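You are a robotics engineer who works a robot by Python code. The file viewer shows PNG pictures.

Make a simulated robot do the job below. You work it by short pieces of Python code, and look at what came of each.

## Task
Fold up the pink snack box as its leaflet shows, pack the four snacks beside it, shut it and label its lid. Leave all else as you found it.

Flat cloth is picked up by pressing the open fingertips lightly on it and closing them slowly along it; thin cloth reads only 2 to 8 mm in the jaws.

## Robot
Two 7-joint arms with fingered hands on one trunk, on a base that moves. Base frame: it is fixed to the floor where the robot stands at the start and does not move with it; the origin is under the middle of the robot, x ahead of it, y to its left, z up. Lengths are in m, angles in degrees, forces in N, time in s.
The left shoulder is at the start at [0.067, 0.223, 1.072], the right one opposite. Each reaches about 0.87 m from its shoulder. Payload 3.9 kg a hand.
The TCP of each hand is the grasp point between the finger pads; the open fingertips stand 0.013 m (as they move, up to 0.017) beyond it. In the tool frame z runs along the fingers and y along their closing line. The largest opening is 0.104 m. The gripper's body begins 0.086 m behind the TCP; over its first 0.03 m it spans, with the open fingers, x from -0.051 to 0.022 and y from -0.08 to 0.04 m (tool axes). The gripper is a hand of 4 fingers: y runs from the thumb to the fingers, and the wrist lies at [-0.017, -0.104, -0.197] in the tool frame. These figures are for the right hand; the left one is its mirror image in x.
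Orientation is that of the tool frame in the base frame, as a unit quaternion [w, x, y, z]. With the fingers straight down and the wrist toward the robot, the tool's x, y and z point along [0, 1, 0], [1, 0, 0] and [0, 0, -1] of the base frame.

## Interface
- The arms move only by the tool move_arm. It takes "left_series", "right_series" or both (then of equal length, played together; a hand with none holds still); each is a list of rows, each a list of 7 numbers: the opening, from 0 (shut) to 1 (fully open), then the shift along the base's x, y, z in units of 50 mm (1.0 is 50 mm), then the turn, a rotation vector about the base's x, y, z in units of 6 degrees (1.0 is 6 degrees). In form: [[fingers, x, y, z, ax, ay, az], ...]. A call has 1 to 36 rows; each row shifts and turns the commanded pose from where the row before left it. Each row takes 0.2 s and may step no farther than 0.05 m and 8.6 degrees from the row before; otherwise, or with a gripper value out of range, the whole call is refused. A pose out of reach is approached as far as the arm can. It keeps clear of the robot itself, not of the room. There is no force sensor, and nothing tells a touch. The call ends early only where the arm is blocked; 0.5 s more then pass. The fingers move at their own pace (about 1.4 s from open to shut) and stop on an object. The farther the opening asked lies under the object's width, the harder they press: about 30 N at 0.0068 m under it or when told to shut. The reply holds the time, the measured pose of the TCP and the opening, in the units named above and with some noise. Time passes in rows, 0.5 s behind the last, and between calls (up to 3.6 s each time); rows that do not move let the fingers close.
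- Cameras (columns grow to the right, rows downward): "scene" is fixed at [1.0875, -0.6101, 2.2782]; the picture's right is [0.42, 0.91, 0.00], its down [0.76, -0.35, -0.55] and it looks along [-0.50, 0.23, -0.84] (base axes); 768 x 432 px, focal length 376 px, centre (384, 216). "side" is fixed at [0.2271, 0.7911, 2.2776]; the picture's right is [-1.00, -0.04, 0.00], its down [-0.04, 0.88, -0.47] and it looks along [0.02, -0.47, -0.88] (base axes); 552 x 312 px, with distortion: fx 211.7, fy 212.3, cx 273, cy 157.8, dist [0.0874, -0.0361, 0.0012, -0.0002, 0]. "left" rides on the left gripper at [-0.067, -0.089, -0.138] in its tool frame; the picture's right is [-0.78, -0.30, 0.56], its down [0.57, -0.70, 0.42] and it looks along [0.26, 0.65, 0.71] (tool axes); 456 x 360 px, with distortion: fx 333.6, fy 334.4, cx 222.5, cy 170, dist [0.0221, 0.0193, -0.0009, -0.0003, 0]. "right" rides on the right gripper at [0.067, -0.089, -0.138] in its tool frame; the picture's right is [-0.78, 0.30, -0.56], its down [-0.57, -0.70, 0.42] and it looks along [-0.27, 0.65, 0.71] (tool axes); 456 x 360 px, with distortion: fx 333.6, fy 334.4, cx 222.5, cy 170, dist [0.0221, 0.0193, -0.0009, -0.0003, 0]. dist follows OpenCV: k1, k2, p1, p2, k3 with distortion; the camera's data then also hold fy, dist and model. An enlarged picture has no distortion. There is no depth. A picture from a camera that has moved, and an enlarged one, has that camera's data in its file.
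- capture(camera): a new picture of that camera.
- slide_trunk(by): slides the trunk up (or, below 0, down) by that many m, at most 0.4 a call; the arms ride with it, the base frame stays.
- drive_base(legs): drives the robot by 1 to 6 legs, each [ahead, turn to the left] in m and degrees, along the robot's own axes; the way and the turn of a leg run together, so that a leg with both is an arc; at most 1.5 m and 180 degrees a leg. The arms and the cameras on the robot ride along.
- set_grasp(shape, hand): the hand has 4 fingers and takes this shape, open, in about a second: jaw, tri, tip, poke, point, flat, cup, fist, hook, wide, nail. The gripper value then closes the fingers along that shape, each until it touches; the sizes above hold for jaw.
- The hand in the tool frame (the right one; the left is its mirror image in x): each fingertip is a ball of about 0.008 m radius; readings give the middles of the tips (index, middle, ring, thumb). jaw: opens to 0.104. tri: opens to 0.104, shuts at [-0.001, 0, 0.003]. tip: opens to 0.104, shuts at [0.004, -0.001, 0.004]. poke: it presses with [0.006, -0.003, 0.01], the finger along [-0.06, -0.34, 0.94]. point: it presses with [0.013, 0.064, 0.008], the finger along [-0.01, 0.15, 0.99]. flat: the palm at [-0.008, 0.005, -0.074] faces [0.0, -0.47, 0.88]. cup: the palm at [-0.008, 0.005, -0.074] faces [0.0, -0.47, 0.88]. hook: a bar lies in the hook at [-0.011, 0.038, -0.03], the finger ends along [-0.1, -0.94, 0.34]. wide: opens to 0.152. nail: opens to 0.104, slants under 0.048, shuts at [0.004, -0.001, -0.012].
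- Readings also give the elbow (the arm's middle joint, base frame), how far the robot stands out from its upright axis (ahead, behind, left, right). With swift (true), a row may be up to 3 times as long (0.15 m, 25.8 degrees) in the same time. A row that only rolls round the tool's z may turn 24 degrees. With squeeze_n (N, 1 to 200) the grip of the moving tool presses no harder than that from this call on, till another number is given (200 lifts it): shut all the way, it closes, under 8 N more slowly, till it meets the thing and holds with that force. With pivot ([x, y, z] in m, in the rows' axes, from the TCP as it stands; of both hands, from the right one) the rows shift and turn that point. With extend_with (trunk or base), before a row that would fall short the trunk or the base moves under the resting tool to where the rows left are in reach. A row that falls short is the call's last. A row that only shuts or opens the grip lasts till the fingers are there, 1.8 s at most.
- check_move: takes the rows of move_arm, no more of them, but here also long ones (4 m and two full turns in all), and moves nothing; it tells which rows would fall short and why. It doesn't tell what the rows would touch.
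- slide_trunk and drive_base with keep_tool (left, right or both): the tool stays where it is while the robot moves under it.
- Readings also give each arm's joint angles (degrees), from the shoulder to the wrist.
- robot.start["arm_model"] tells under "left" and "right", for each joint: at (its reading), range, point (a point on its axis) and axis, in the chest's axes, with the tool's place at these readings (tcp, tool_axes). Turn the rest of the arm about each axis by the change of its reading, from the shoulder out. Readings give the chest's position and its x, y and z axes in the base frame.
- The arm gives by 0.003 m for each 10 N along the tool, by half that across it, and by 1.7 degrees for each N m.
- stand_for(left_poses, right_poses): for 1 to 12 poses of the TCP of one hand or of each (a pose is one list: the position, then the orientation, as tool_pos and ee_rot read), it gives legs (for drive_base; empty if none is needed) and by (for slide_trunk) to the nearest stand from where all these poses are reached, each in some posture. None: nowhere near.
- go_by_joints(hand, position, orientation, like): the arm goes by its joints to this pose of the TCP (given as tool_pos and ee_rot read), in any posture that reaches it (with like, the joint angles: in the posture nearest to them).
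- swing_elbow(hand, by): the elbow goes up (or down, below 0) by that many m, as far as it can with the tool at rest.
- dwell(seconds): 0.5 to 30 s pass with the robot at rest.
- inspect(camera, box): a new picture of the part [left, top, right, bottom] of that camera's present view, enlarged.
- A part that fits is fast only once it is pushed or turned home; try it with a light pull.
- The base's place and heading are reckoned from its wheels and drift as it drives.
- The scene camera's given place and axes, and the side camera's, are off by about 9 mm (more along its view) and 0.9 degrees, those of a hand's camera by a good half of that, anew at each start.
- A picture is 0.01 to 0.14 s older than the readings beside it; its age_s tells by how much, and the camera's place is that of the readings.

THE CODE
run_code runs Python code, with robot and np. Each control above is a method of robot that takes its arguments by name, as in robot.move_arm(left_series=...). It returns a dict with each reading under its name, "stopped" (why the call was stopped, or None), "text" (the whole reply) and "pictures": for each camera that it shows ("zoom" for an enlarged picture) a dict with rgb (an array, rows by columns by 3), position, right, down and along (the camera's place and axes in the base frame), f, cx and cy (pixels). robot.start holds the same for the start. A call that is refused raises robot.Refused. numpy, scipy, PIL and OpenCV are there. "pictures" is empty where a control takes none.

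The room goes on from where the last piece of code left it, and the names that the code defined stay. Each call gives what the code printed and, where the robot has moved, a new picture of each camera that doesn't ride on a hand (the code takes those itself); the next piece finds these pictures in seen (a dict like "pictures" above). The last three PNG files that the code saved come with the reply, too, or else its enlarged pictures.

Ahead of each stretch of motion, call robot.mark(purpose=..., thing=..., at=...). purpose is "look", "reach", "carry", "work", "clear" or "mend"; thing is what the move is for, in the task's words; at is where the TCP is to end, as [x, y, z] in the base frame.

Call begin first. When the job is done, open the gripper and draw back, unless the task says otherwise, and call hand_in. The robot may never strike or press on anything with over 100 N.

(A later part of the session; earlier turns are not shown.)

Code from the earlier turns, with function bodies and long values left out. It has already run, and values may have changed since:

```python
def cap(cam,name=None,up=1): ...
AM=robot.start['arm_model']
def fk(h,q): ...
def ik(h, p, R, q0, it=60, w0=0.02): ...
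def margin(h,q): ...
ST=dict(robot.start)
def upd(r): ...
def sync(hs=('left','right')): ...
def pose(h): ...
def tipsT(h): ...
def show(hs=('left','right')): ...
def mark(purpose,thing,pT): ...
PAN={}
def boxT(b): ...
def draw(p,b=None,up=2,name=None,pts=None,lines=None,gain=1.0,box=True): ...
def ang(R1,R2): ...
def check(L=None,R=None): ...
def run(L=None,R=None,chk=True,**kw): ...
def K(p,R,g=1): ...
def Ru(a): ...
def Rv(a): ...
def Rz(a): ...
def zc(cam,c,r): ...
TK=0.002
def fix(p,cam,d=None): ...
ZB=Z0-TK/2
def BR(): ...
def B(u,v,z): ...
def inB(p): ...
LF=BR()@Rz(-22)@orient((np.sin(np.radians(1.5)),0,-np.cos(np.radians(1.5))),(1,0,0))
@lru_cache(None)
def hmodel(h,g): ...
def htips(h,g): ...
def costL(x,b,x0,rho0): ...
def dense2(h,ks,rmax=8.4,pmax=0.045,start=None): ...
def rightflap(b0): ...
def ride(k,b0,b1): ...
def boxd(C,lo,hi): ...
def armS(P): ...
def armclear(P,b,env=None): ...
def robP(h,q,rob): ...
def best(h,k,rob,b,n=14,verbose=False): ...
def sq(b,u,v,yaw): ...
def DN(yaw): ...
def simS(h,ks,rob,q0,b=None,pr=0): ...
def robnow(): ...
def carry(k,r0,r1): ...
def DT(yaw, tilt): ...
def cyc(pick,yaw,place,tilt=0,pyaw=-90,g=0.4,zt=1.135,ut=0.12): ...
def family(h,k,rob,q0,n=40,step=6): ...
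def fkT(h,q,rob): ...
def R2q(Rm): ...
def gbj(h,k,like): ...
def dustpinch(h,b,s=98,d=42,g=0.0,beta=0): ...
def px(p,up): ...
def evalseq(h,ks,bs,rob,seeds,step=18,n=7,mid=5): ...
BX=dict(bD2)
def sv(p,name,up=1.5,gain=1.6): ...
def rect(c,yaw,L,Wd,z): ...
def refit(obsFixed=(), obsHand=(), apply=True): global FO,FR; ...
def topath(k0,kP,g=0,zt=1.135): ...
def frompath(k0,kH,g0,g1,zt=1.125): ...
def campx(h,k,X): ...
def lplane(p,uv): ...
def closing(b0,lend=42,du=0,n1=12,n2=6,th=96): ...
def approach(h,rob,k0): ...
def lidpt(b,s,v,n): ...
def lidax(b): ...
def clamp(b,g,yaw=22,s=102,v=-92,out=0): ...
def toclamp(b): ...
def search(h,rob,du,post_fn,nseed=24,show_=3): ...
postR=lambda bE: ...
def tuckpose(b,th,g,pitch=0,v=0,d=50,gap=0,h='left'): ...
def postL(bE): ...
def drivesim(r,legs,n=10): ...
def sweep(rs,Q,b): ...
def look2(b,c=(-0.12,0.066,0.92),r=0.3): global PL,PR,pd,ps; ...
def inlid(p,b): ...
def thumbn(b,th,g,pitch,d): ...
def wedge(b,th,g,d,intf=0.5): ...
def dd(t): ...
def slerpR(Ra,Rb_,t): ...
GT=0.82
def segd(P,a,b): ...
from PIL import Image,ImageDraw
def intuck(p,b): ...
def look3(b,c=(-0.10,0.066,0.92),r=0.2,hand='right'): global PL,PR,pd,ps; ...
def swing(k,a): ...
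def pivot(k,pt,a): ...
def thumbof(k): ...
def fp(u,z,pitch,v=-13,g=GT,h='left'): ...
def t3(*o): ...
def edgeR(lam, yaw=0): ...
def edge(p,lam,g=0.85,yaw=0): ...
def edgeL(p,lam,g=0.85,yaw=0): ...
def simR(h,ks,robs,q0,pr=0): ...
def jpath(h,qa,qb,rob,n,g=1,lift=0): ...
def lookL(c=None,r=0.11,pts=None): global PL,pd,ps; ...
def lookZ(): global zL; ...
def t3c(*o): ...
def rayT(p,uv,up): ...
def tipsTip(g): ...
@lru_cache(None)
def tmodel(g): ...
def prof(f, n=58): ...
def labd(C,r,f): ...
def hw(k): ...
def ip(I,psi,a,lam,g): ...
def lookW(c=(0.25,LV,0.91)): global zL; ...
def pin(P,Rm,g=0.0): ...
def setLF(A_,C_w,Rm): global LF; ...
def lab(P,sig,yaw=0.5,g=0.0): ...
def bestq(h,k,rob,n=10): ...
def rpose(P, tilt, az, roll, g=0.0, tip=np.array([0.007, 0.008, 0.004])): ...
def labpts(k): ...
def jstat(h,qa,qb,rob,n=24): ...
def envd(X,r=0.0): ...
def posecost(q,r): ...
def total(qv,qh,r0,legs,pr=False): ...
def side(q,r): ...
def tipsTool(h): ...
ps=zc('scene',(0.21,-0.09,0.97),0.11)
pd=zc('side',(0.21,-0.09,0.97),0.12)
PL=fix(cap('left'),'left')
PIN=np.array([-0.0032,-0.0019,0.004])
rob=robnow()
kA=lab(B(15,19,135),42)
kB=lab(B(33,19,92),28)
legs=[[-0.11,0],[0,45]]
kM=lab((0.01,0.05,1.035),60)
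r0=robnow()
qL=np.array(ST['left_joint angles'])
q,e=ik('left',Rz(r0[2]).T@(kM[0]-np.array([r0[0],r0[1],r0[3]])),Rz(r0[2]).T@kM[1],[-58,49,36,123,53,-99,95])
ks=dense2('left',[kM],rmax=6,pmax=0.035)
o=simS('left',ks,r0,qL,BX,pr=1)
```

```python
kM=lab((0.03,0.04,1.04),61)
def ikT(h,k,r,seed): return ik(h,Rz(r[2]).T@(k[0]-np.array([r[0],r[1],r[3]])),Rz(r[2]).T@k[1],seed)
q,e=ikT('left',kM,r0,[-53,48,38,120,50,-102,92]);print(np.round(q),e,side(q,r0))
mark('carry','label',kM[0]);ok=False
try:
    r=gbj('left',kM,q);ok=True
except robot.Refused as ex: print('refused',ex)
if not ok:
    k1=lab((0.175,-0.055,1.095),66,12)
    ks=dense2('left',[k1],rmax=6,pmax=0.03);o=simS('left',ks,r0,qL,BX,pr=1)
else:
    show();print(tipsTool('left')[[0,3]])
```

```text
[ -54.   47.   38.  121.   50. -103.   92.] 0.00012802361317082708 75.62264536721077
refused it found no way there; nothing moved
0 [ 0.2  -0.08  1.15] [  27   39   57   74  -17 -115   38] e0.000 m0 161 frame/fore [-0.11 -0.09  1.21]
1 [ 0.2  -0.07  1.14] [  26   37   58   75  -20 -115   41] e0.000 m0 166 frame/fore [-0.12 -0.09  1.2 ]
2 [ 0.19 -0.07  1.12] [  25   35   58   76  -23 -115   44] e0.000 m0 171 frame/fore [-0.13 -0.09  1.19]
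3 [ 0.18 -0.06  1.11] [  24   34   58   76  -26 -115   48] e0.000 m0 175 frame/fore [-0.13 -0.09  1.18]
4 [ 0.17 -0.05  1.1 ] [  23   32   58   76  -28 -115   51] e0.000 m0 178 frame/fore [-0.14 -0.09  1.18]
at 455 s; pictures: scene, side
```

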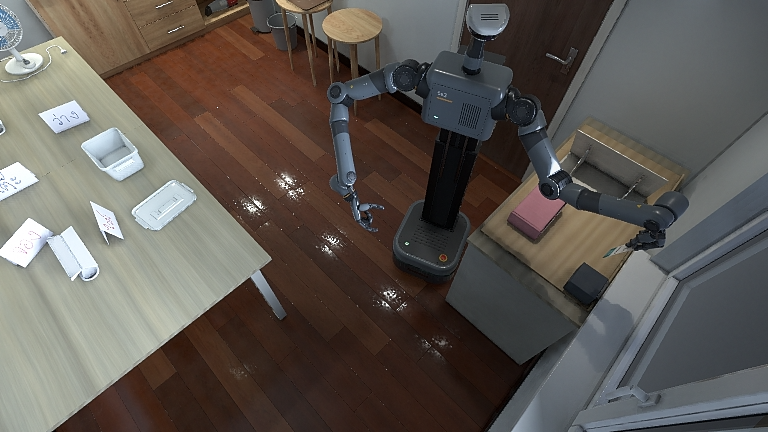

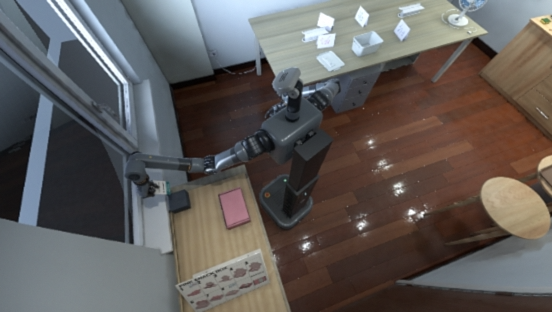

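```python
for P,sig,yaw in (((0.17,-0.05,1.08),72,5),((0.15,-0.04,1.06),72,5),((0.15,-0.04,1.06),78,5),((0.12,-0.02,1.05),74,0)):
    k1=lab(P,sig,yaw);ks=dense2('left',[k1],rmax=6,pmax=0.03);o=simS('left',ks,r0,qL,BX)
    print(P,sig,yaw,len(ks),np.round(o[-1][0]),round(side(o[-1][0],r0)),np.round(labpts(k1)[:,2].min(),3))
    print('    ',[(round(side(q,r0)),round(q[5])) for q in family('left',k1,r0,o[-1][0],n=40,step=10)[::2]])
```

```text
(0.17, -0.05, 1.08) 72 5 4 [  17.   26.   56.   86.  -26. -109.   48.] -5 0.992
     [(7, -113), (-5, -109), (-18, -104), (-30, -98), (-43, -91), (-56, -82), (-69, -74), (-82, -65), (-94, -56), (-106, -49), (-117, -42), (-127, -37)]
(0.15, -0.04, 1.06) 72 5 5 [  14.   22.   57.   90.  -26. -108.   48.] -5 0.972
     [(20, -114), (7, -112), (-5, -108), (-17, -103), (-30, -97), (-43, -89), (-55, -81), (-68, -72), (-81, -63), (-94, -54), (-106, -46), (-116, -39), (-126, -33)]
(0.15, -0.04, 1.06) 78 5 5 [  12.   18.   57.   95.  -28. -104.   50.] -5 0.969
     [(104, -82), (90, -90), (75, -98), (61, -104), (47, -108), (34, -110), (21, -110), (8, -108), (-5, -104), (-17, -99), (-30, -92), (-42, -84), (-55, -76), (-68, -67), (-81, -57), (-94, -48), (-105, -39), (-116, -32), (-124, -26)]
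(0.12, -0.02, 1.05) 74 0 6 [   9.   14.   59.  101.  -26. -106.   42.] -4 0.961
     [(97, -84), (83, -93), (68, -101), (54, -106), (40, -110), (27, -111), (15, -110), (2, -108), (-10, -103), (-22, -98), (-35, -91), (-47, -83), (-60, -74), (-73, -64), (-86, -54), (-99, -45), (-111, -36), (-121, -28), (-129, -22)]
at 455 s; pictures: none, as the robot has not moved
```

```python
k1=lab((0.13,-0.025,1.06),73,1)
mark('carry','label',kM[0])
print(run(L=dense2('left',[k1],rmax=6,pmax=0.03)));show(('left',));print(tipsTool('left')[[0,3]])
qL=np.array(ST['left_joint angles']);r0=robnow()
kM=lab((0.01,0.05,1.035),60)
q,e=ikT('left',kM,r0,[-57,46,38,124,51,-101,94]);print(np.round(q),e,side(q,r0),jstat('left',qL,q,r0))
try:
    r=gbj('left',kM,q);print(r['stopped']);show();print(tipsTool('left')[[0,3]])
except robot.Refused as ex: print('refused',ex)
ps=zc('scene',(-0.02,0.04,0.97),0.18);sv(ps,'a.png',1.6,1.2)
pd=zc('side',(-0.02,0.04,0.97),0.18);sv(pd,'b.png',2.2,1.3)
PL=fix(cap('left'),'left');sv(PL,'c.png',2.2,1.4)
```

```text
True
t 457.0 stopped None robot [0.1266, 0.1708, -47.9] chest [0.1276, 0.1727, 1.3787]
left tip p [ 0.1326 -0.0205  1.064 ] err mm [2.3 0.7 0.1] rot err [ 0.2 -0.3  0.2] w 0.0 q [11.3, 17.5, 58.6, 97.7, -26.2, -107.4, 43.0] elb [-0.21 -0.06  1.12]
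   tips [[138.7, -23.8, 1058.2], [136.4, -11.8, 1116.5], [122.8, 0.3, 1128.1], [126.1, -24.7, 1062.1]]
[[-7.3  3.3  4.3]
 [ 0.9 -7.   3.6]]
[ -58.   46.   38.  124.   51. -101.   93.] 0.0001389443045498102 78.27289713780732 {'dev': np.float64(0.06), 'len': np.float64(0.22), 'zmin': np.float64(1.039), 'labz': np.float64(0.955), 'umax': np.float64(0.15), 'end': [0.01, 0.05, 1.04]}
refused it found no way there; nothing moved
at 457 s; pictures: scene, side, a.png, b.png, c.png
```

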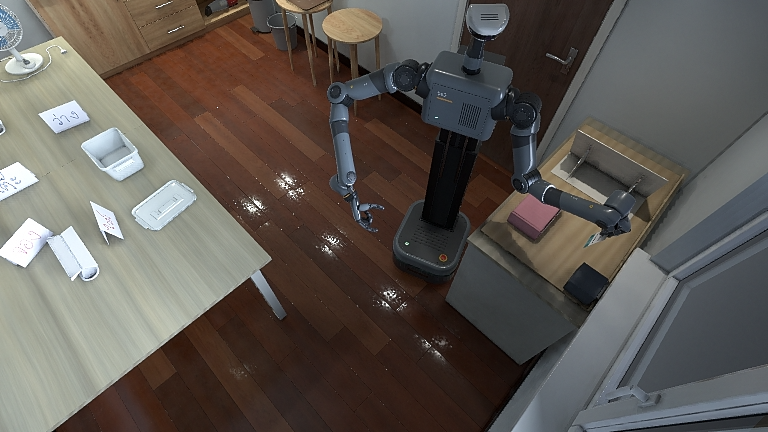

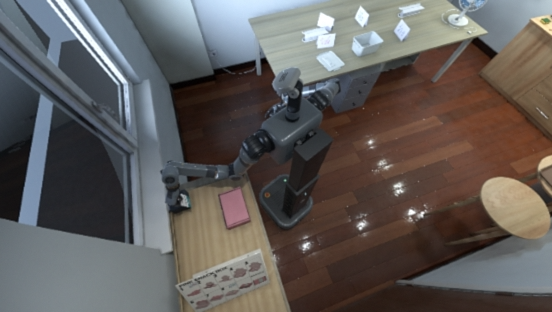

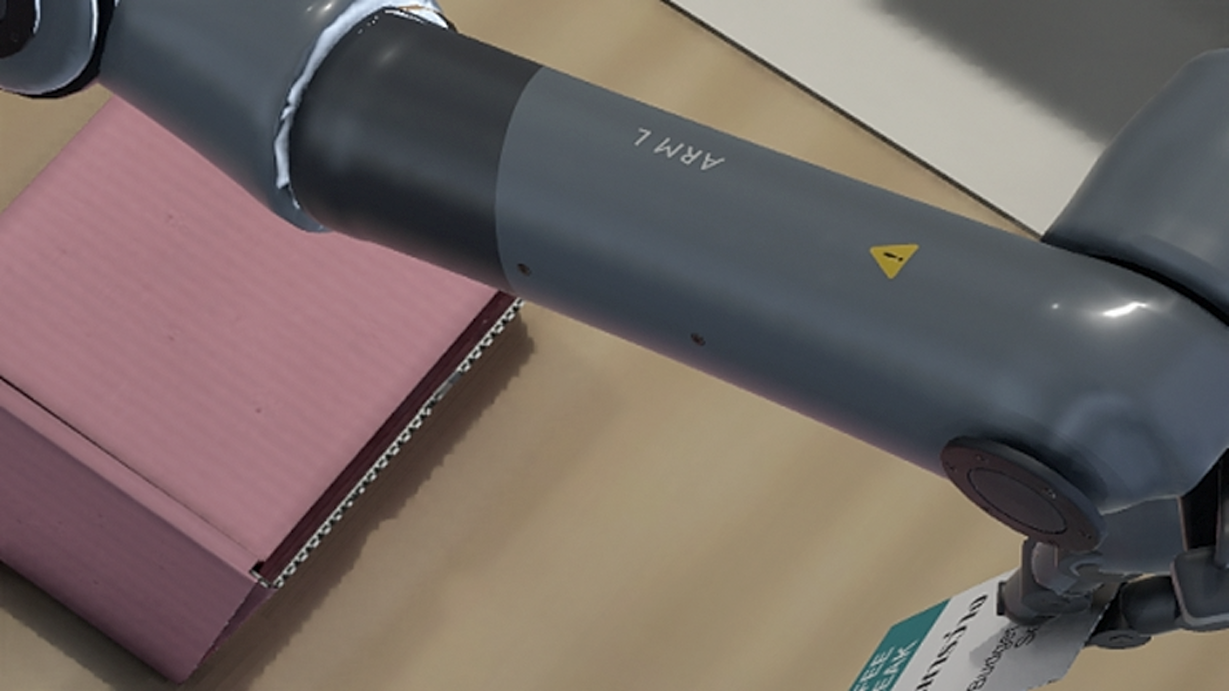

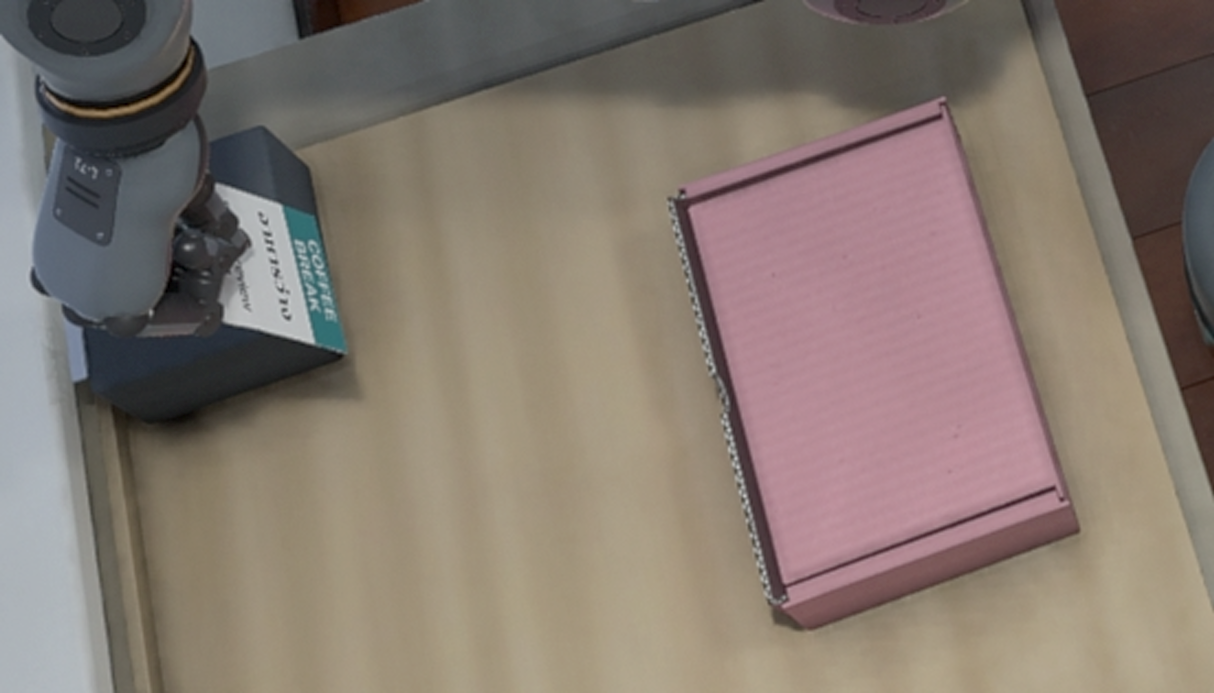

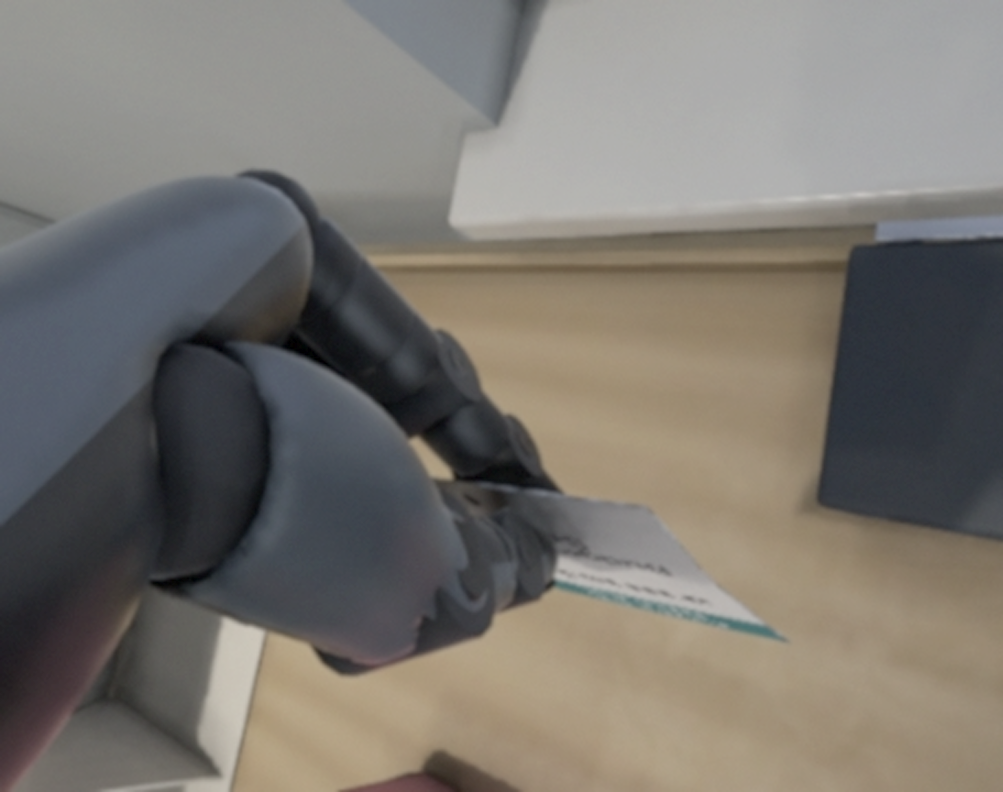

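```python
def selfd(h,q):
    p,Rm,P,Ax=fk(h,q);S,N=hmodel(h,0.0);C=p+S[:,:3]@Rm.T;a,b=P[3],P[5];d=b-a
    t=np.clip((C-a)@d/(d@d),0,0.85);D=np.linalg.norm(C-(a+t[:,None]*d),axis=1)-S[:,3]-0.04
    m=np.array([n not in('wrist','flange') for n in N]);i=np.where(m)[0][D[m].argmin()];ic=[j for j,n in enumerate(N) if n=='cam'][0]
    return '%s %.0f cam %.0f'%(N[i],D[i]*1000,D[ic]*1000)
for q in ([20,47,49,71,3,-114,46],qL,[-58,46,38,124,51,-101,93],[45,42,-46,87,48,-111,102],[38,32,-49,63,63,-109,86],[84,72,-84,118,103,-100,123],[74,43,-125,69,130,-74,84],[58,16,116,112,-90,-92,-17]):
    print(np.round(q),selfd('left',np.array(q,float)))
```

```text
[  20   47   49   71    3 -114   46] palm 30 cam 59
[  11.   18.   59.   98.  -26. -107.   43.] palm 35 cam 61
[ -58   46   38  124   51 -101   93] palm 34 cam 82
[  45   42  -46   87   48 -111  102] palm 24 cam 80
[  38   32  -49   63   63 -109   86] palm 27 cam 77
[  84   72  -84  118  103 -100  123] palm 29 cam 84
[  74   43 -125   69  130  -74   84] palm 51 cam 84
[ 58  16 116 112 -90 -92 -17] cam 20 cam 22
at 457 s; pictures: none, as the robot has not moved
```

```python
cands=[]
for P,sig in (((0.04,0.035,1.04),68),((0.07,0.02,1.04),72),((0.09,0.0,1.04),75)):
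    k=lab(P,sig);q0,e=ikT('left',k,r0,[-45,46,38,120,45,-101,90]);print(P,sig,e)
    for q in sorted(family('left',k,r0,q0,n=40,step=8),key=lambda q:side(q,r0)):
        if 35<side(q,r0)<130: print('   %.0f'%side(q,r0),np.round(q).astype(int),round(margin('left',q)),jstat('left',qL,q,r0,12)['dev']);cands.append((k,q))
```

```text
(0.04, 0.035, 1.04) 68 3.701851979447636e-05
   43 [ -33   26   41  121   19 -113   74] 2 0.02
   48 [ -37   29   40  121   23 -112   78] 3 0.03
   54 [ -40   32   39  122   28 -110   82] 5 0.03
   59 [ -44   35   38  122   32 -108   86] 7 0.04
   65 [ -48   39   37  123   36 -105   89] 10 0.05
   70 [ -51   43   37  123   40 -102   93] 13 0.06
   76 [-55  46  37 123  44 -99  96] 11 0.07
   82 [-59  50  37 124  47 -96  99] 7 0.08
   87 [-64  54  37 124  51 -92 102] 2 0.09
(0.07, 0.02, 1.04) 72 2.3365268308382782e-05
   37 [ -27   25   42  116   12 -111   71] 4 0.02
   42 [ -30   28   40  117   16 -110   75] 5 0.02
   48 [ -34   31   39  118   21 -109   79] 6 0.03
   53 [ -37   35   37  118   25 -107   83] 8 0.03
   58 [ -41   38   36  119   29 -105   87] 10 0.04
   64 [ -44   42   36  119   33 -103   91] 12 0.05
   70 [ -48   46   35  120   37 -100   95] 15 0.06
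   76 [-52  49  35 120  41 -97  98] 14 0.07
   81 [-56  53  35 120  45 -94 101] 10 0.08
   87 [-60  57  35 120  48 -90 104] 6 0.09
   93 [-64  61  36 120  51 -87 107] 2 0.1
(0.09, 0.0, 1.04) 75 4.984585647828182e-05
   36 [ -24   27   39  114    9 -109   73] 6 0.02
   42 [ -27   30   38  114   14 -108   78] 7 0.02
   47 [ -31   34   36  115   19 -107   82] 8 0.03
   52 [ -34   37   35  116   23 -106   86] 9 0.03
   58 [ -38   41   34  116   27 -104   90] 11 0.04
   64 [ -41   44   33  117   31 -102   93] 13 0.04
   69 [-45  48  33 117  35 -99  97] 16 0.05
   75 [-49  52  32 117  39 -96 100] 17 0.06
   81 [-53  56  32 118  43 -93 104] 13 0.07
   87 [-57  60  32 118  46 -90 107] 9 0.08
   92 [-61  64  33 118  49 -87 109] 5 0.09
at 457 s; pictures: none, as the robot has not moved
```

```python
kM=lab((0.055,0.03,1.035),72);q,e=ikT('left',kM,r0,[-49,46,35,121,37,-100,96]);print(np.round(q),e,side(q,r0))
rs=drivesim(r0,[[-0.11,0],[0,45]],5);o=simR('left',[kM]*len(rs),rs,q,pr=2)
if max(x[1] for x in o)<1e-3:
    try:
        r=gbj('left',kM,q);print(r['stopped']);show();print(tipsTool('left')[[0,3]])
    except robot.Refused as ex: print('refused',ex)
```

```text
[-51.  44.  35. 122.  37. -99.  95.] 1.8359859443145924e-06 71.18099608273245
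0 [ -0.57  -0.03 -69.92   1.38] [-51  44  35 122  37 -99  95] e0.000 m14 186 leaf/elbow [-0.23  0.23  1.26]
2 [ -0.59   0.01 -69.92   1.38] [ -44   48   31  119   38 -102   98] e0.000 m13 168 leaf/elbow [-0.21  0.24  1.25]
4 [ -0.6    0.05 -69.92   1.38] [ -37   53   26  115   39 -104  101] e0.000 m11 156 leaf/elbow [-0.2   0.26  1.25]
6 [ -0.61   0.07 -60.92   1.38] [ -17   61    8  110   41 -106  105] e0.000 m8 143 leaf/elbow [-0.18  0.27  1.24]
8 [ -0.61   0.07 -42.92   1.38] [  19   56  -24   99   38 -109  105] e0.000 m6 131 leaf/elbow [-0.17  0.27  1.23]
10 [ -0.61   0.07 -24.92   1.38] [  45   36  -44   81   34 -107  101] e0.000 m8 142 leaf/elbow [-0.2   0.26  1.23]
None
t 459.5 stopped None robot [0.1266, 0.1708, -47.9] chest [0.1271, 0.1727, 1.3788]
left tip p [0.0556 0.033  1.0387] err mm [ 0.3 -0.8 -0.2] rot err [ 0.1 -0.2  0. ] w 0.0 q [-49.0, 41.2, 35.3, 122.2, 34.3, -100.6, 93.2] elb [-0.24  0.22  1.24]
   tips [[60.5, 29.9, 1033.4], [59.7, 40.2, 1092.5], [47.3, 54.0, 1103.0], [48.9, 27.9, 1037.7]]
right tip p [-0.5848 -0.5153  0.9294] err mm [-0.4 -0.4  1. ] rot err [-0.1  0.2  0. ] w 0.0779 q [19.7, 67.0, -53.9, 98.1, 121.9, -33.6, 36.7] elb [-0.96 -0.35  1.26]
   tips [[-562.7, -550.9, 903.7], [-627.1, -534.6, 937.3], [-645.0, -528.1, 928.5], [-595.0, -479.8, 962.2]]
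[[-6.3  2.5  4. ]
 [ 0.5 -8.   2.9]]
at 459 s; pictures: scene, side
```

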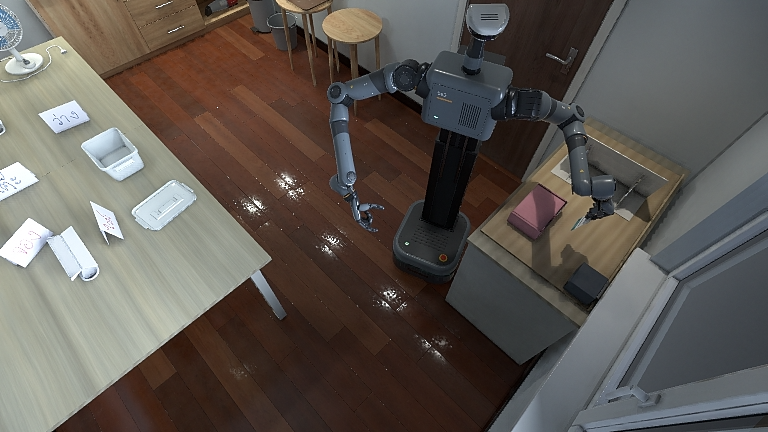

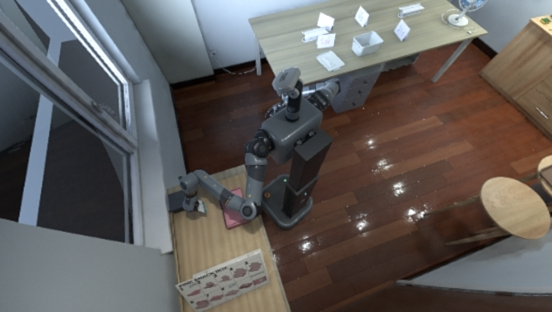

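```python
r0=robnow();qL=np.array(ST['left_joint angles']);qR=np.array(ST['right_joint angles'])
print(htips('right',0.5),htips('right',0.0))
def rp(u,v,z,pitch=0,yaw=0,g=0.5,roll=0):
    Rm=BR()@Rz(yaw)@Rv(pitch)@Ru(roll)@DN(0);return K(B(u,v,z)-Rm@htips('right',g)[1],Rm,g)
for turn in (40,45,52):
    rs=drivesim(r0,[[-0.11,0],[0,turn]],5);r1=rs[-1];print('turn',turn,np.round(r1,3),sweep(rs,{'right':qR},BX))
    k0=fkT('right',qR,r1);print(' R start',np.round(k0[0],3),np.round(k0[1][:,2],2),np.round(k0[1][:,1],2),'rot',round(ang(k0[1],rp(0,0,0)[1])))
    ks=dense2('right',[rp(-70,0,140),rp(-45,19,82),rp(52,26,82)],start=k0)
    o=simS('right',ks,r1,qR,BX,pr=3)
    oL=simR('left',[kM]*len(rs),rs,qL);o2=simS('left',dense2('left',[kA,kB],start=kM),r1,oL[-1][0],BX,pr=3)
```

```text
[[ 0.0097  0.0334  0.0034]
 [-0.0112  0.0342  0.0043]
 [-0.0321  0.0339 -0.0001]
 [-0.0003 -0.0345  0.0024]] [[ 0.007  0.008  0.004]
 [-0.011  0.008  0.004]
 [-0.03   0.008  0.   ]
 [ 0.    -0.009  0.003]]
turn 40 [ -0.612   0.069 -29.921   1.379] ((np.float64(0.0964267683211273), 'right CAB/ringtip[ -0.61   0.07 -29.92   1.38]'), np.float64(-0.296))
 R start [-0.31  -0.308  0.93 ] [ 0.22  0.94 -0.28] [ 0.65 -0.35 -0.68] rot 92
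0 [-0.3  -0.27  0.93] [ 25  69 -63 107 109 -25  46] e0.000 m37 290 cab/fore [-0.7  -0.43  1.28]
3 [-0.28 -0.17  0.94] [ 26  61 -73 119  40 -29  89] e0.000 m24 273 cab/fore [-0.68 -0.42  1.24]
6 [-0.26 -0.06  0.95] [ 29  42 -79 120  14 -54  89] e0.000 m24 260 lid/fore [-0.61 -0.37  1.18]
9 [-0.24  0.04  0.96] [ 39  18 -91 109   3 -74  84] e0.000 m34 251 lid/fore [-0.51 -0.29  1.16]
12 [-0.21  0.1   0.9 ] [ 42   3 -97  87   2 -69  84] e0.000 m25 188 lid/fore [-0.48 -0.22  1.16]
15 [-0.11  0.1   0.9 ] [ 49  -9 -92  64  11 -58  77] e0.000 m13 162 lid/fore [-0.44 -0.17  1.18]
0 [0.02 0.04 1.02] [  34   41  -36   90   36 -112  100] e0.000 m3 116 leaf/elbow [-0.2   0.27  1.21]
3 [-0.08  0.08  0.97] [  24   44  -36   98   51 -115  103] e0.000 m0 80 leaf/elbow [-0.23  0.31  1.19]
6 [-0.1   0.09  0.91] [  30   37  -41   72   61 -113   88] e0.000 m2 104 leaf/elbow [-0.22  0.27  1.19]
turn 45 [ -0.612   0.069 -24.921   1.379] ((np.float64(0.07589645835065859), 'right CAB/ringtip[ -0.61   0.07 -24.92   1.38]'), np.float64(-0.296))
 R start [-0.278 -0.28   0.93 ] [ 0.14  0.95 -0.28] [ 0.67 -0.29 -0.68] rot 89
0 [-0.27 -0.25  0.93] [ 25  69 -63 106 109 -25  46] e0.000 m37 267 cab/fore [-0.65 -0.44  1.28]
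3 [-0.26 -0.15  0.94] [ 26  62 -72 119  40 -29  90] e0.000 m25 265 cab/fore [-0.64 -0.42  1.25]
6 [-0.25 -0.05  0.95] [ 29  45 -78 120  14 -54  92] e0.000 m23 251 lid/fore [-0.58 -0.38  1.19]
9 [-0.24  0.04  0.96] [ 39  22 -90 112   3 -75  87] e0.000 m32 249 lid/fore [-0.49 -0.3   1.17]
12 [-0.21  0.1   0.9 ] [ 41   7 -96  91   1 -71  87] e0.000 m30 188 lid/fore [-0.46 -0.23  1.16]
15 [-0.11  0.1   0.9 ] [ 48  -3 -90  69  10 -61  80] e0.000 m19 162 lid/fore [-0.42 -0.18  1.18]
0 [0.02 0.04 1.02] [  40   35  -41   84   35 -111   99] e0.000 m4 123 leaf/elbow [-0.21  0.27  1.21]
3 [-0.08  0.08  0.97] [  31   40  -42   93   51 -115  102] e0.000 m0 84 leaf/elbow [-0.23  0.31  1.19]
6 [-0.1   0.09  0.91] [  37   32  -46   66   61 -112   87] e0.000 m3 114 leaf/elbow [-0.23  0.26  1.19]
turn 52 [ -0.612   0.069 -17.921   1.379] ((np.float64(0.06216376943745178), 'right CAB/ringtip[ -0.61   0.07 -17.92   1.38]'), np.float64(-0.296))
 R start [-0.238 -0.237  0.93 ] [ 0.02  0.96 -0.28] [ 0.7  -0.21 -0.68] rot 86
0 [-0.24 -0.21  0.93] [ 25  70 -63 106 109 -25  46] e0.000 m37 242 cab/fore [-0.59 -0.44  1.28]
3 [-0.24 -0.12  0.94] [ 26  64 -72 119  40 -29  92] e0.000 m24 260 board/fore [-0.58 -0.43  1.25]
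6 [-0.24 -0.04  0.95] [ 29  48 -77 122  14 -55  95] e0.000 m22 240 lid/fore [-0.54 -0.38  1.2 ]
9 [-0.24  0.05  0.96] [ 37  28 -88 115   2 -77  90] e0.000 m28 248 lid/fore [-0.46 -0.31  1.17]
12 [-0.21  0.1   0.9 ] [ 40  14 -94  95   0 -74  90] e0.000 m36 188 lid/fore [-0.43 -0.24  1.16]
15 [-0.11  0.1   0.9 ] [ 47   5 -89  77   9 -64  84] e0.000 m28 162 lid/fore [-0.4  -0.2   1.18]
0 [0.02 0.04 1.02] [  48   27  -47   76   35 -108   97] e0.000 m6 137 leaf/elbow [-0.22  0.26  1.22]
3 [-0.08  0.08  0.97] [  38   30  -46   85   47 -115   98] e0.000 m0 91 leaf/elbow [-0.25  0.3   1.19]
6 [-0.1   0.09  0.91] [  46   22  -52   54   60 -110   82] e0.000 m4 137 leaf/elbow [-0.24  0.24  1.2 ]
at 459 s; pictures: none, as the robot has not moved
```

```python
mark('reach','label on the lid',rp(-45,19,82)[0])
r=upd(robot.drive_base(legs=[[-0.11,0],[0,48]],keep_tool='left'));print(r['text'][:600]);sync();show();print(robnow(),tipsTool('left')[[0,3]])
ps=zc('scene',(-0.05,0.06,0.95),0.18);sv(ps,'a.png',1.6,1.2)
pd=zc('side',(-0.05,0.06,0.95),0.18);sv(pd,'b.png',2.2,1.3)
PL=fix(cap('left'),'left');sv(PL,'c.png',2.2,1.4)
```

```text
clock: 469.3
left_tool_pos: [0.6869, 0.4658, 1.0396]
left_ee_rot: [-0.097, 0.225, 0.965, -0.091]
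left_width: 0.0
left_shape: tip
left_fingertips: [[-0.0069, 0.0024, 0.0031], [0.0106, -0.004, -0.0532], [0.03, -0.0059, -0.0601], [0.0005, -0.008, 0.0029]]
left_joint angles: [46.3, 29.9, -43.0, 76.9, 29.6, -107.0, 97.6]
left_elbow: [0.3666, 0.5676, 1.2241]
right_tool_pos: [0.5037, 0.0741, 0.9302]
right_ee_rot: [-0.583, 0.687, 0.408, 0.148]
right_width: 0.0779
right_shape: tip
right_fingertips: [[0.0112, 0.0477, 0.0036], [-0.0105, -0.0035, -0.0459], [-0.0298, -0.0067, -0.0535], [0.0005, -0.0493, 0.
t 469.3 stopped None robot [0.0578, 0.2532, -0.2] chest [0.0548, 0.2521, 1.3793]
left tip p [0.0548 0.0267 1.0396] err mm [0. 0. 0.] rot err [0. 0. 0.] w 0.0 q [46.3, 29.9, -43.0, 76.9, 29.6, -107.0, 97.6] elb [-0.2   0.24  1.22]
   tips [[60.2, 23.0, 1035.1], [59.0, 33.9, 1093.3], [46.9, 47.5, 1103.3], [48.0, 21.6, 1038.6]]
right tip p [-0.2622 -0.2675  0.9302] err mm [0. 0. 0.] rot err [0. 0. 0.] w 0.0779 q [19.3, 66.9, -53.3, 98.1, 121.3, -33.9, 37.1] elb [-0.64 -0.43  1.26]
   tips [[-221.1, -275.2, 904.4], [-276.5, -311.8, 938.1], [-293.4, -320.6, 929.3], [-295.2, -251.0, 963.1]]
(np.float64(-0.6112725609829318), np.float64(0.06619593973908607), np.float64(-22.35634693754217), np.float64(1.3793)) [[-6.9  2.4  3.1]
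 [ 0.5 -8.   2.9]]
at 469 s; pictures: scene, side, a.png, b.png, c.png
```

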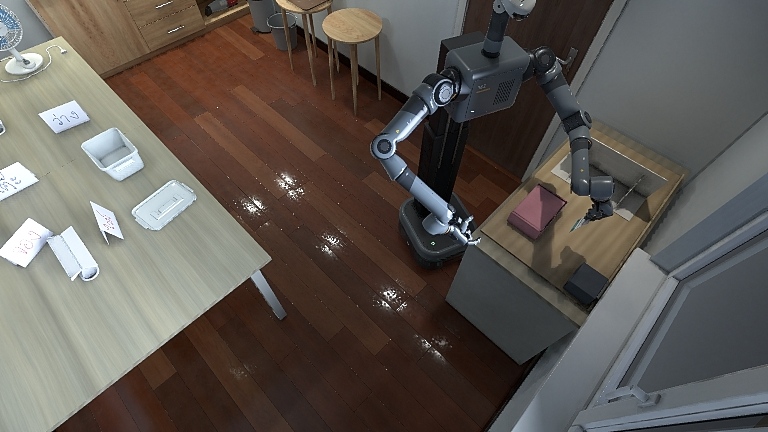

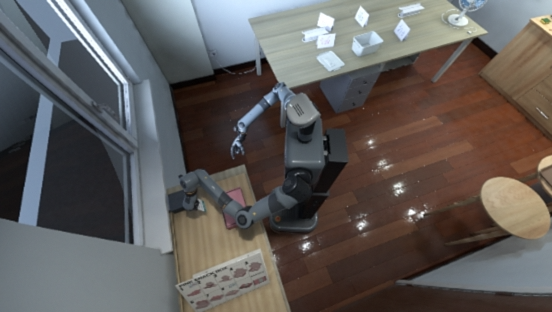

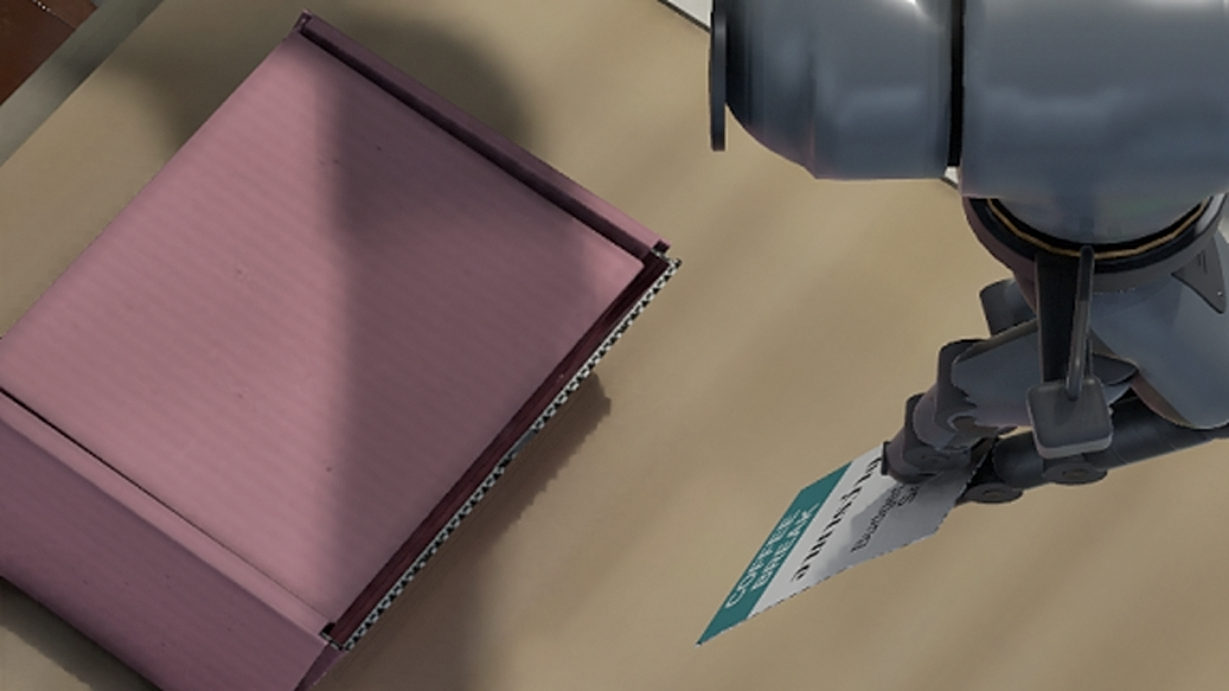

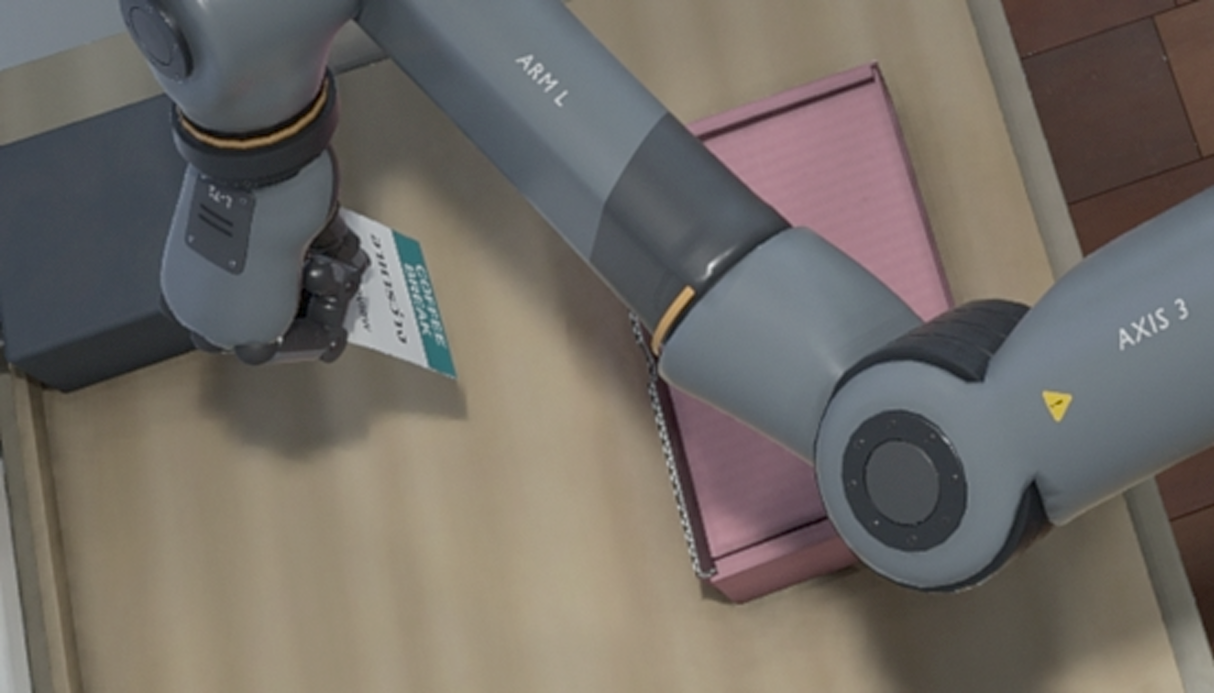

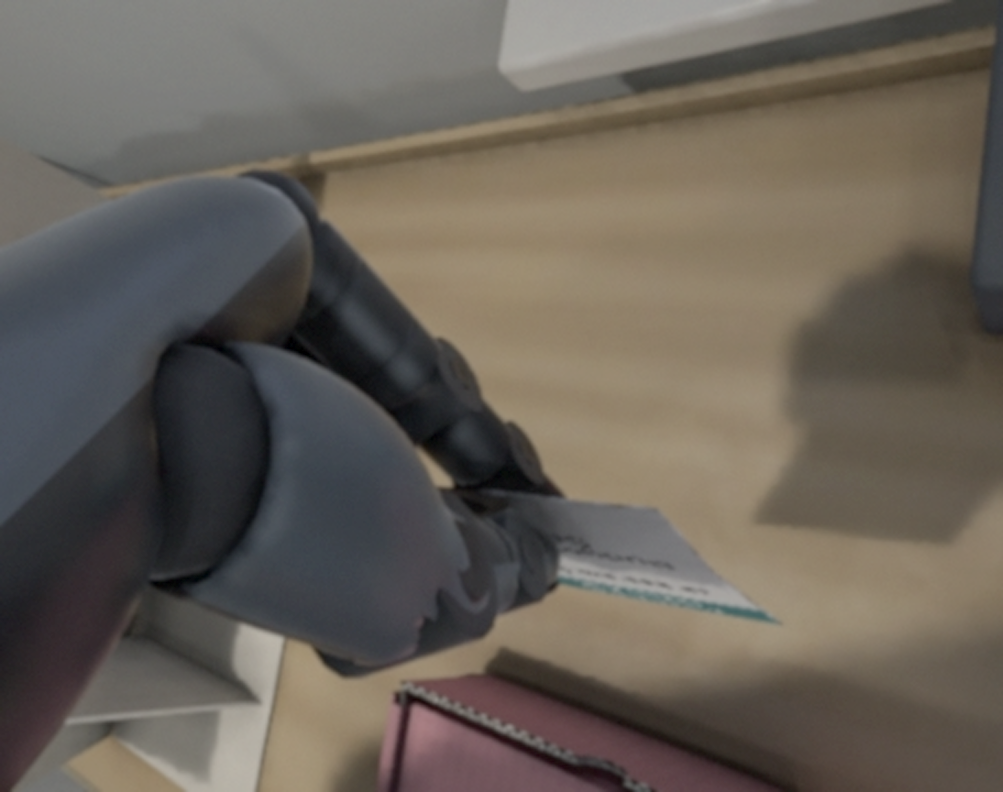

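```python
def labpts(k):
    P=k[0]+k[1]@PIN;M=k[1]@LF
    return np.array([P+M@np.array([a,c,0]) for a in(0.024,-0.090) for c in(-0.038,0.038)])
c1,e=t3((ps,(697,644),1.6),(pd,(417,241),2.2));print(c1,e)
c2,e=t3((ps,(803,486),1.6),(pd,(455,378),2.2));print(c2,e)
print('pred',np.round(labpts((*pose('left'),0)),4))
print(t3((ps,(697,644),1.6),(pd,(417,241),2.2),(PL,(780,622),2.2)),t3((ps,(937,535),1.6),(PL,(655,508),2.2)))
tR=np.array(tipsT('right'));tL=np.array(tipsT('left'))
draw(ps,BX,name='a.png',up=1.6,gain=1.3,pts=tL[[0,3]],lines=[labpts((*pose('left'),0))[[0,1,3,2]]])
draw(PL,BX,name='c.png',up=2.5,gain=1.3,lines=[labpts((*pose('left'),0))[[0,1,3,2]]])
a_=zc('scene',tR.mean(0),0.08);b_=zc('side',tR.mean(0),0.09)
i1=draw(a_,BX,up=1.2,gain=1.3,pts=tR,box=False);i2=draw(b_,BX,up=1.66,gain=1.3,pts=tR,box=False)
h_=min(i1.shape[0],i2.shape[0]);Image.fromarray(np.hstack([i1[:h_,150:-150],i2[:h_,150:-150]])).save('b.png')
```

```text
[ 0.0336 -0.0127  0.9481] [0.0002, 0.0002]
[0.0282 0.0632 0.9528] [0.0005, 0.0005]
pred [[ 0.0619 -0.0151  1.0585]
 [ 0.0618  0.0609  1.0585]
 [ 0.0269 -0.0152  0.95  ]
 [ 0.0268  0.0608  0.95  ]]
(array([ 0.034 , -0.0126,  0.9477]), [0.0007, 0.0002, 0.0008]) (array([ 0.0655, -0.0183,  1.0579]), [0.0004, 0.0004])
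at 469 s; pictures: a.png, c.png, b.png
```

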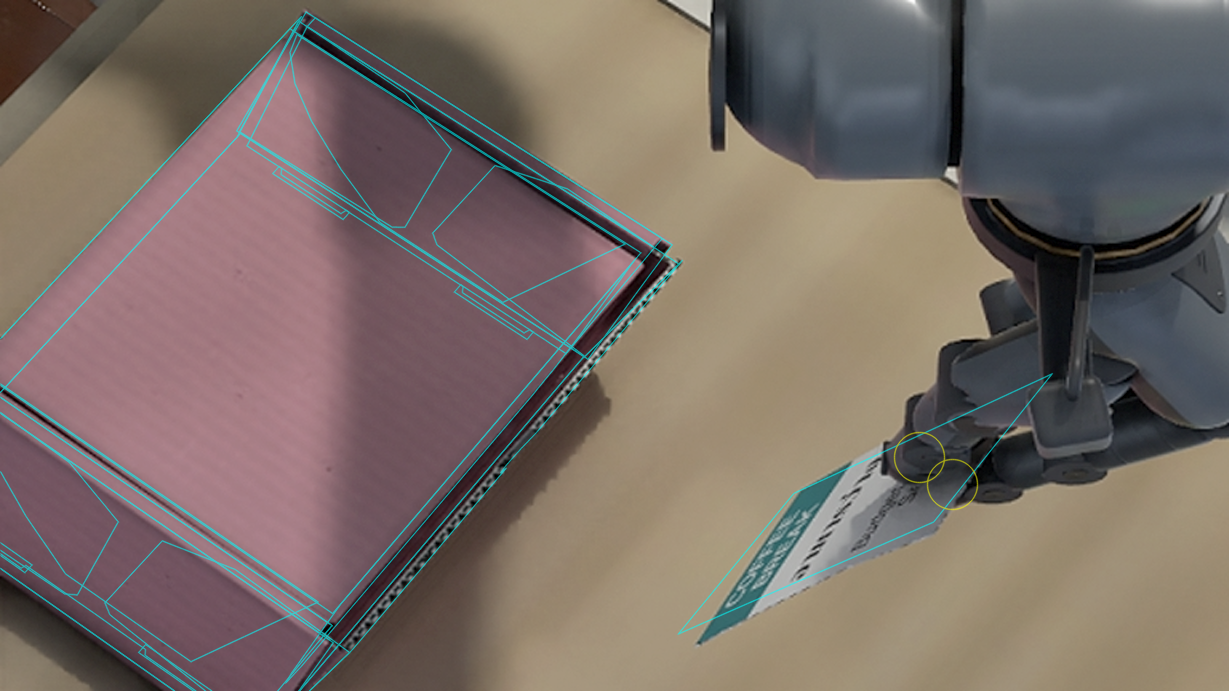

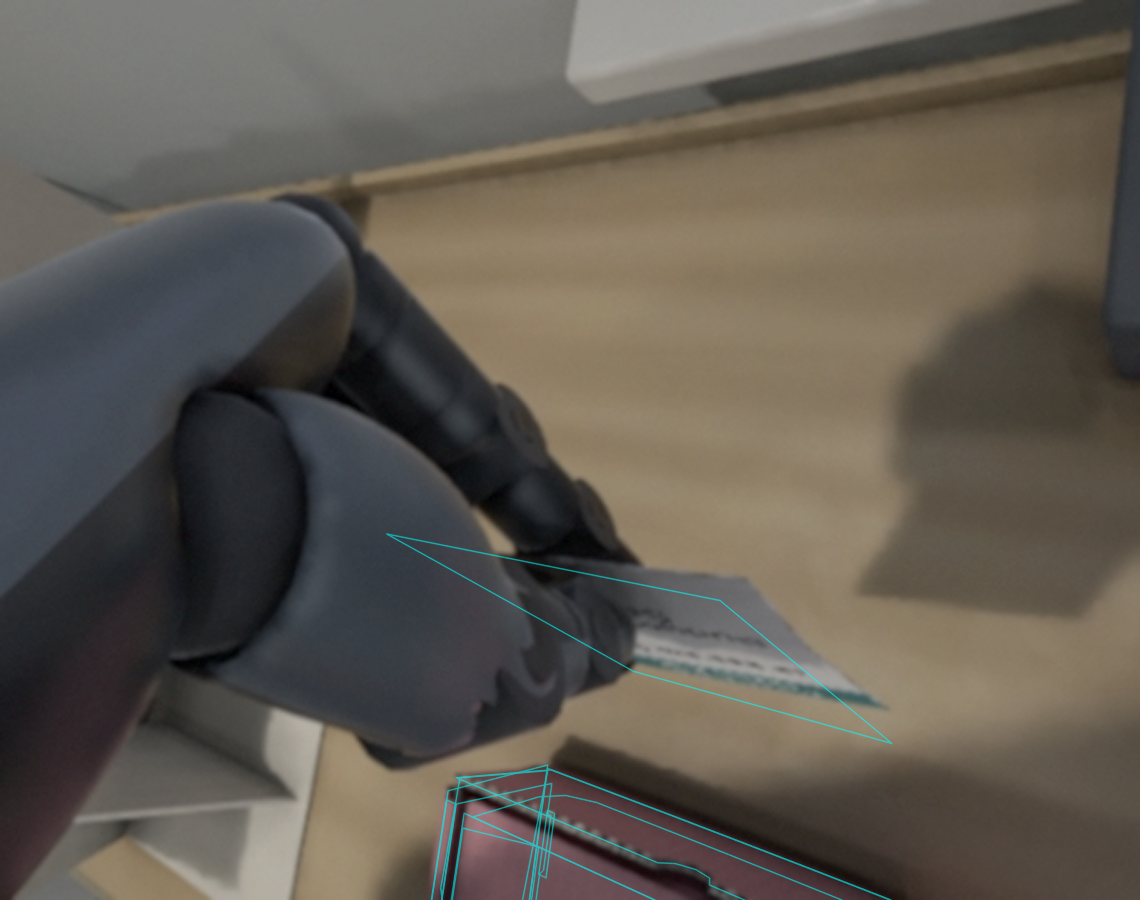

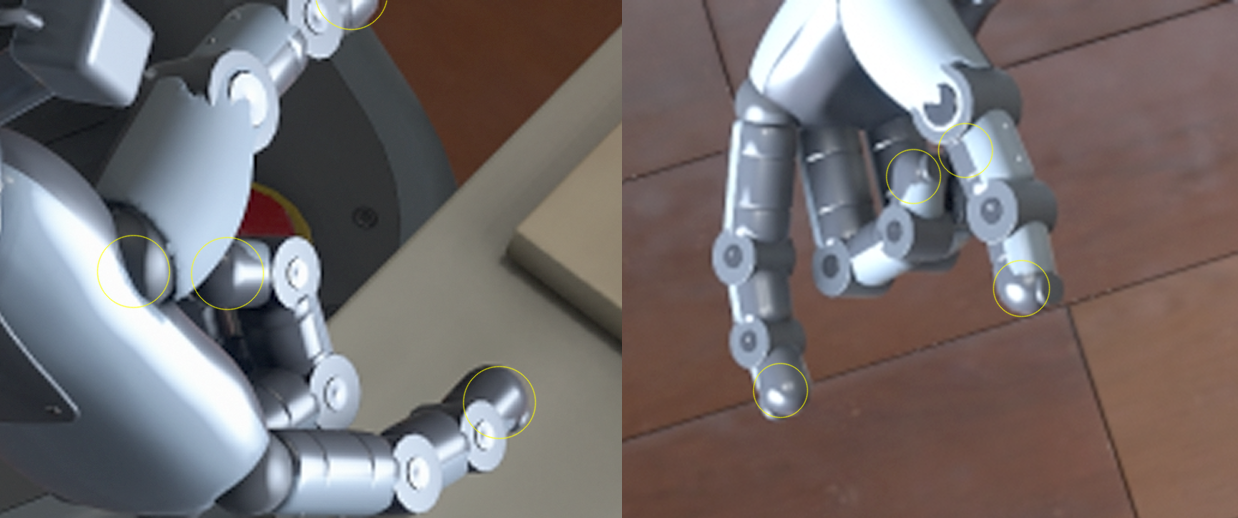

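```python
c1=np.array([0.034,-0.0126,0.9477]);c2=np.array([0.0282,0.0632,0.9528]);w1=np.array([0.0655,-0.0183,1.0579])
A_=(w1-c1)/np.linalg.norm(w1-c1);C_=(c2-c1)/np.linalg.norm(c2-c1);p_,R_=pose('left');LF0=LF.copy();setLF(A_,C_,R_);print(ang(LF,LF0))
tp=np.array(tipsT('left'))[[0,3]].mean(0);PIN=tipsTool('left')[[0,3]].mean(0)/1000
print('pinch rel c1: along %.1f across %.1f normal %.1f'%tuple(np.array([(tp-c1)@A_,(tp-c1)@C_,(tp-c1)@np.cross(A_,C_)])*1000),PIN,GT)
print(BX)
Tr=boxT(BX);Rl,tl=Tr['lid'];print(np.round(inB(PAN['lid'][3]@Rl.T+tl) if PAN['lid'][3].shape[1]==3 else inB(np.c_[PAN['lid'][3],np.zeros(len(PAN['lid'][3]))]@Rl.T+tl),1),TK,ZB)
def land(h,sig,L=90.,u0=-57,v=19,z0=74,g=0.0):
    # pinch pose for a label whose far edge rests at u0, pinch h mm over the lid, slope sig at the pinch
    t=np.linspace(0,1,200);from scipy.optimize import brentq
    f=lambda a:np.sin(np.radians(a+(sig-a)*t**2)).mean()*L-h
    a=brentq(f,-40,89);x=np.cos(np.radians(a+(sig-a)*t**2)).mean()*L
    return lab(B(u0+x,v,z0+h),sig,g=g),round(a,1),round(u0+x,1)
for h,sig in ((60,42),(45,38),(33,35),(25,32),(22,30)):
    k,a,x=land(h,sig);o=[]
    for g in (0,0.15):
        C,r,N=hw(K(k[0],k[1],g));Cb=inB(C);m=Cb[:,0]<90;zz=Cb[:,2]-r*1000;i=np.where(m)[0][zz[m].argmin()];o.append((str(N[i]),round(zz[i]-74,1),round(Cb[i,0])))
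    print(h,sig,a,x,o)
for p in (0,8): print(p,np.round(inB(rp(-45,19,82,p)[0]+htips('right',0.5)@rp(-45,19,82,p)[1].T),1).tolist())
```

```text
6.26618627447411
pinch rel c1: along 89.4 across 39.2 normal 1.6 [-0.0032 -0.0028  0.003 ] 0.82
{'u': np.float64(-0.13104015485979992), 'v': np.float64(0.0656724242754939), 'yaw': 0.5, 'z': 0.8135, 'roll': 0.0, 'pitch': 0.0, 'front': np.float64(83.89647488173581), 'back': 88.5, 'lid': 91.5, 'tuck': 90, 'efL': 90, 'ebL': 90, 'sideL': 90, 'topL': 90, 'inL': 90, 'dustL': 87, 'efR': 90, 'ebR': 90, 'sideR': 90, 'topR': 90, 'inR': 90, 'dustR': 87}
[[ -75.4  105.    73.2]
 [  68.9  105.    73.2]
 [  68.9 -105.    73.2]
 [ -75.4 -105.    73.2]] 0.002 0.8135
60 42 41.7 10.1 [('idxtip', np.float64(43.0), 17), ('idxtip', np.float64(37.9), 21)]
45 38 26.1 20.7 [('idx2', np.float64(27.6), 41), ('idx2', np.float64(21.8), 44)]
33 35 14.9 26.2 [('idx2', np.float64(14.5), 46), ('idx2', np.float64(8.6), 49)]
25 32 8.4 28.7 [('idx2', np.float64(5.5), 48), ('idx2', np.float64(-0.6), 51)]
22 30 6.4 29.6 [('idx2', np.float64(1.9), 48), ('idx2', np.float64(-4.3), 51)]
0 [[-45.9, 39.9, 82.8], [-45.0, 19.0, 82.0], [-45.3, -2.0, 86.3], [-113.7, 29.9, 83.9]]
8 [[-45.7, 39.9, 82.9], [-45.0, 19.0, 82.0], [-44.7, -2.0, 86.3], [-112.7, 29.9, 93.4]]
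at 469 s; pictures: none, as the robot has not moved
```

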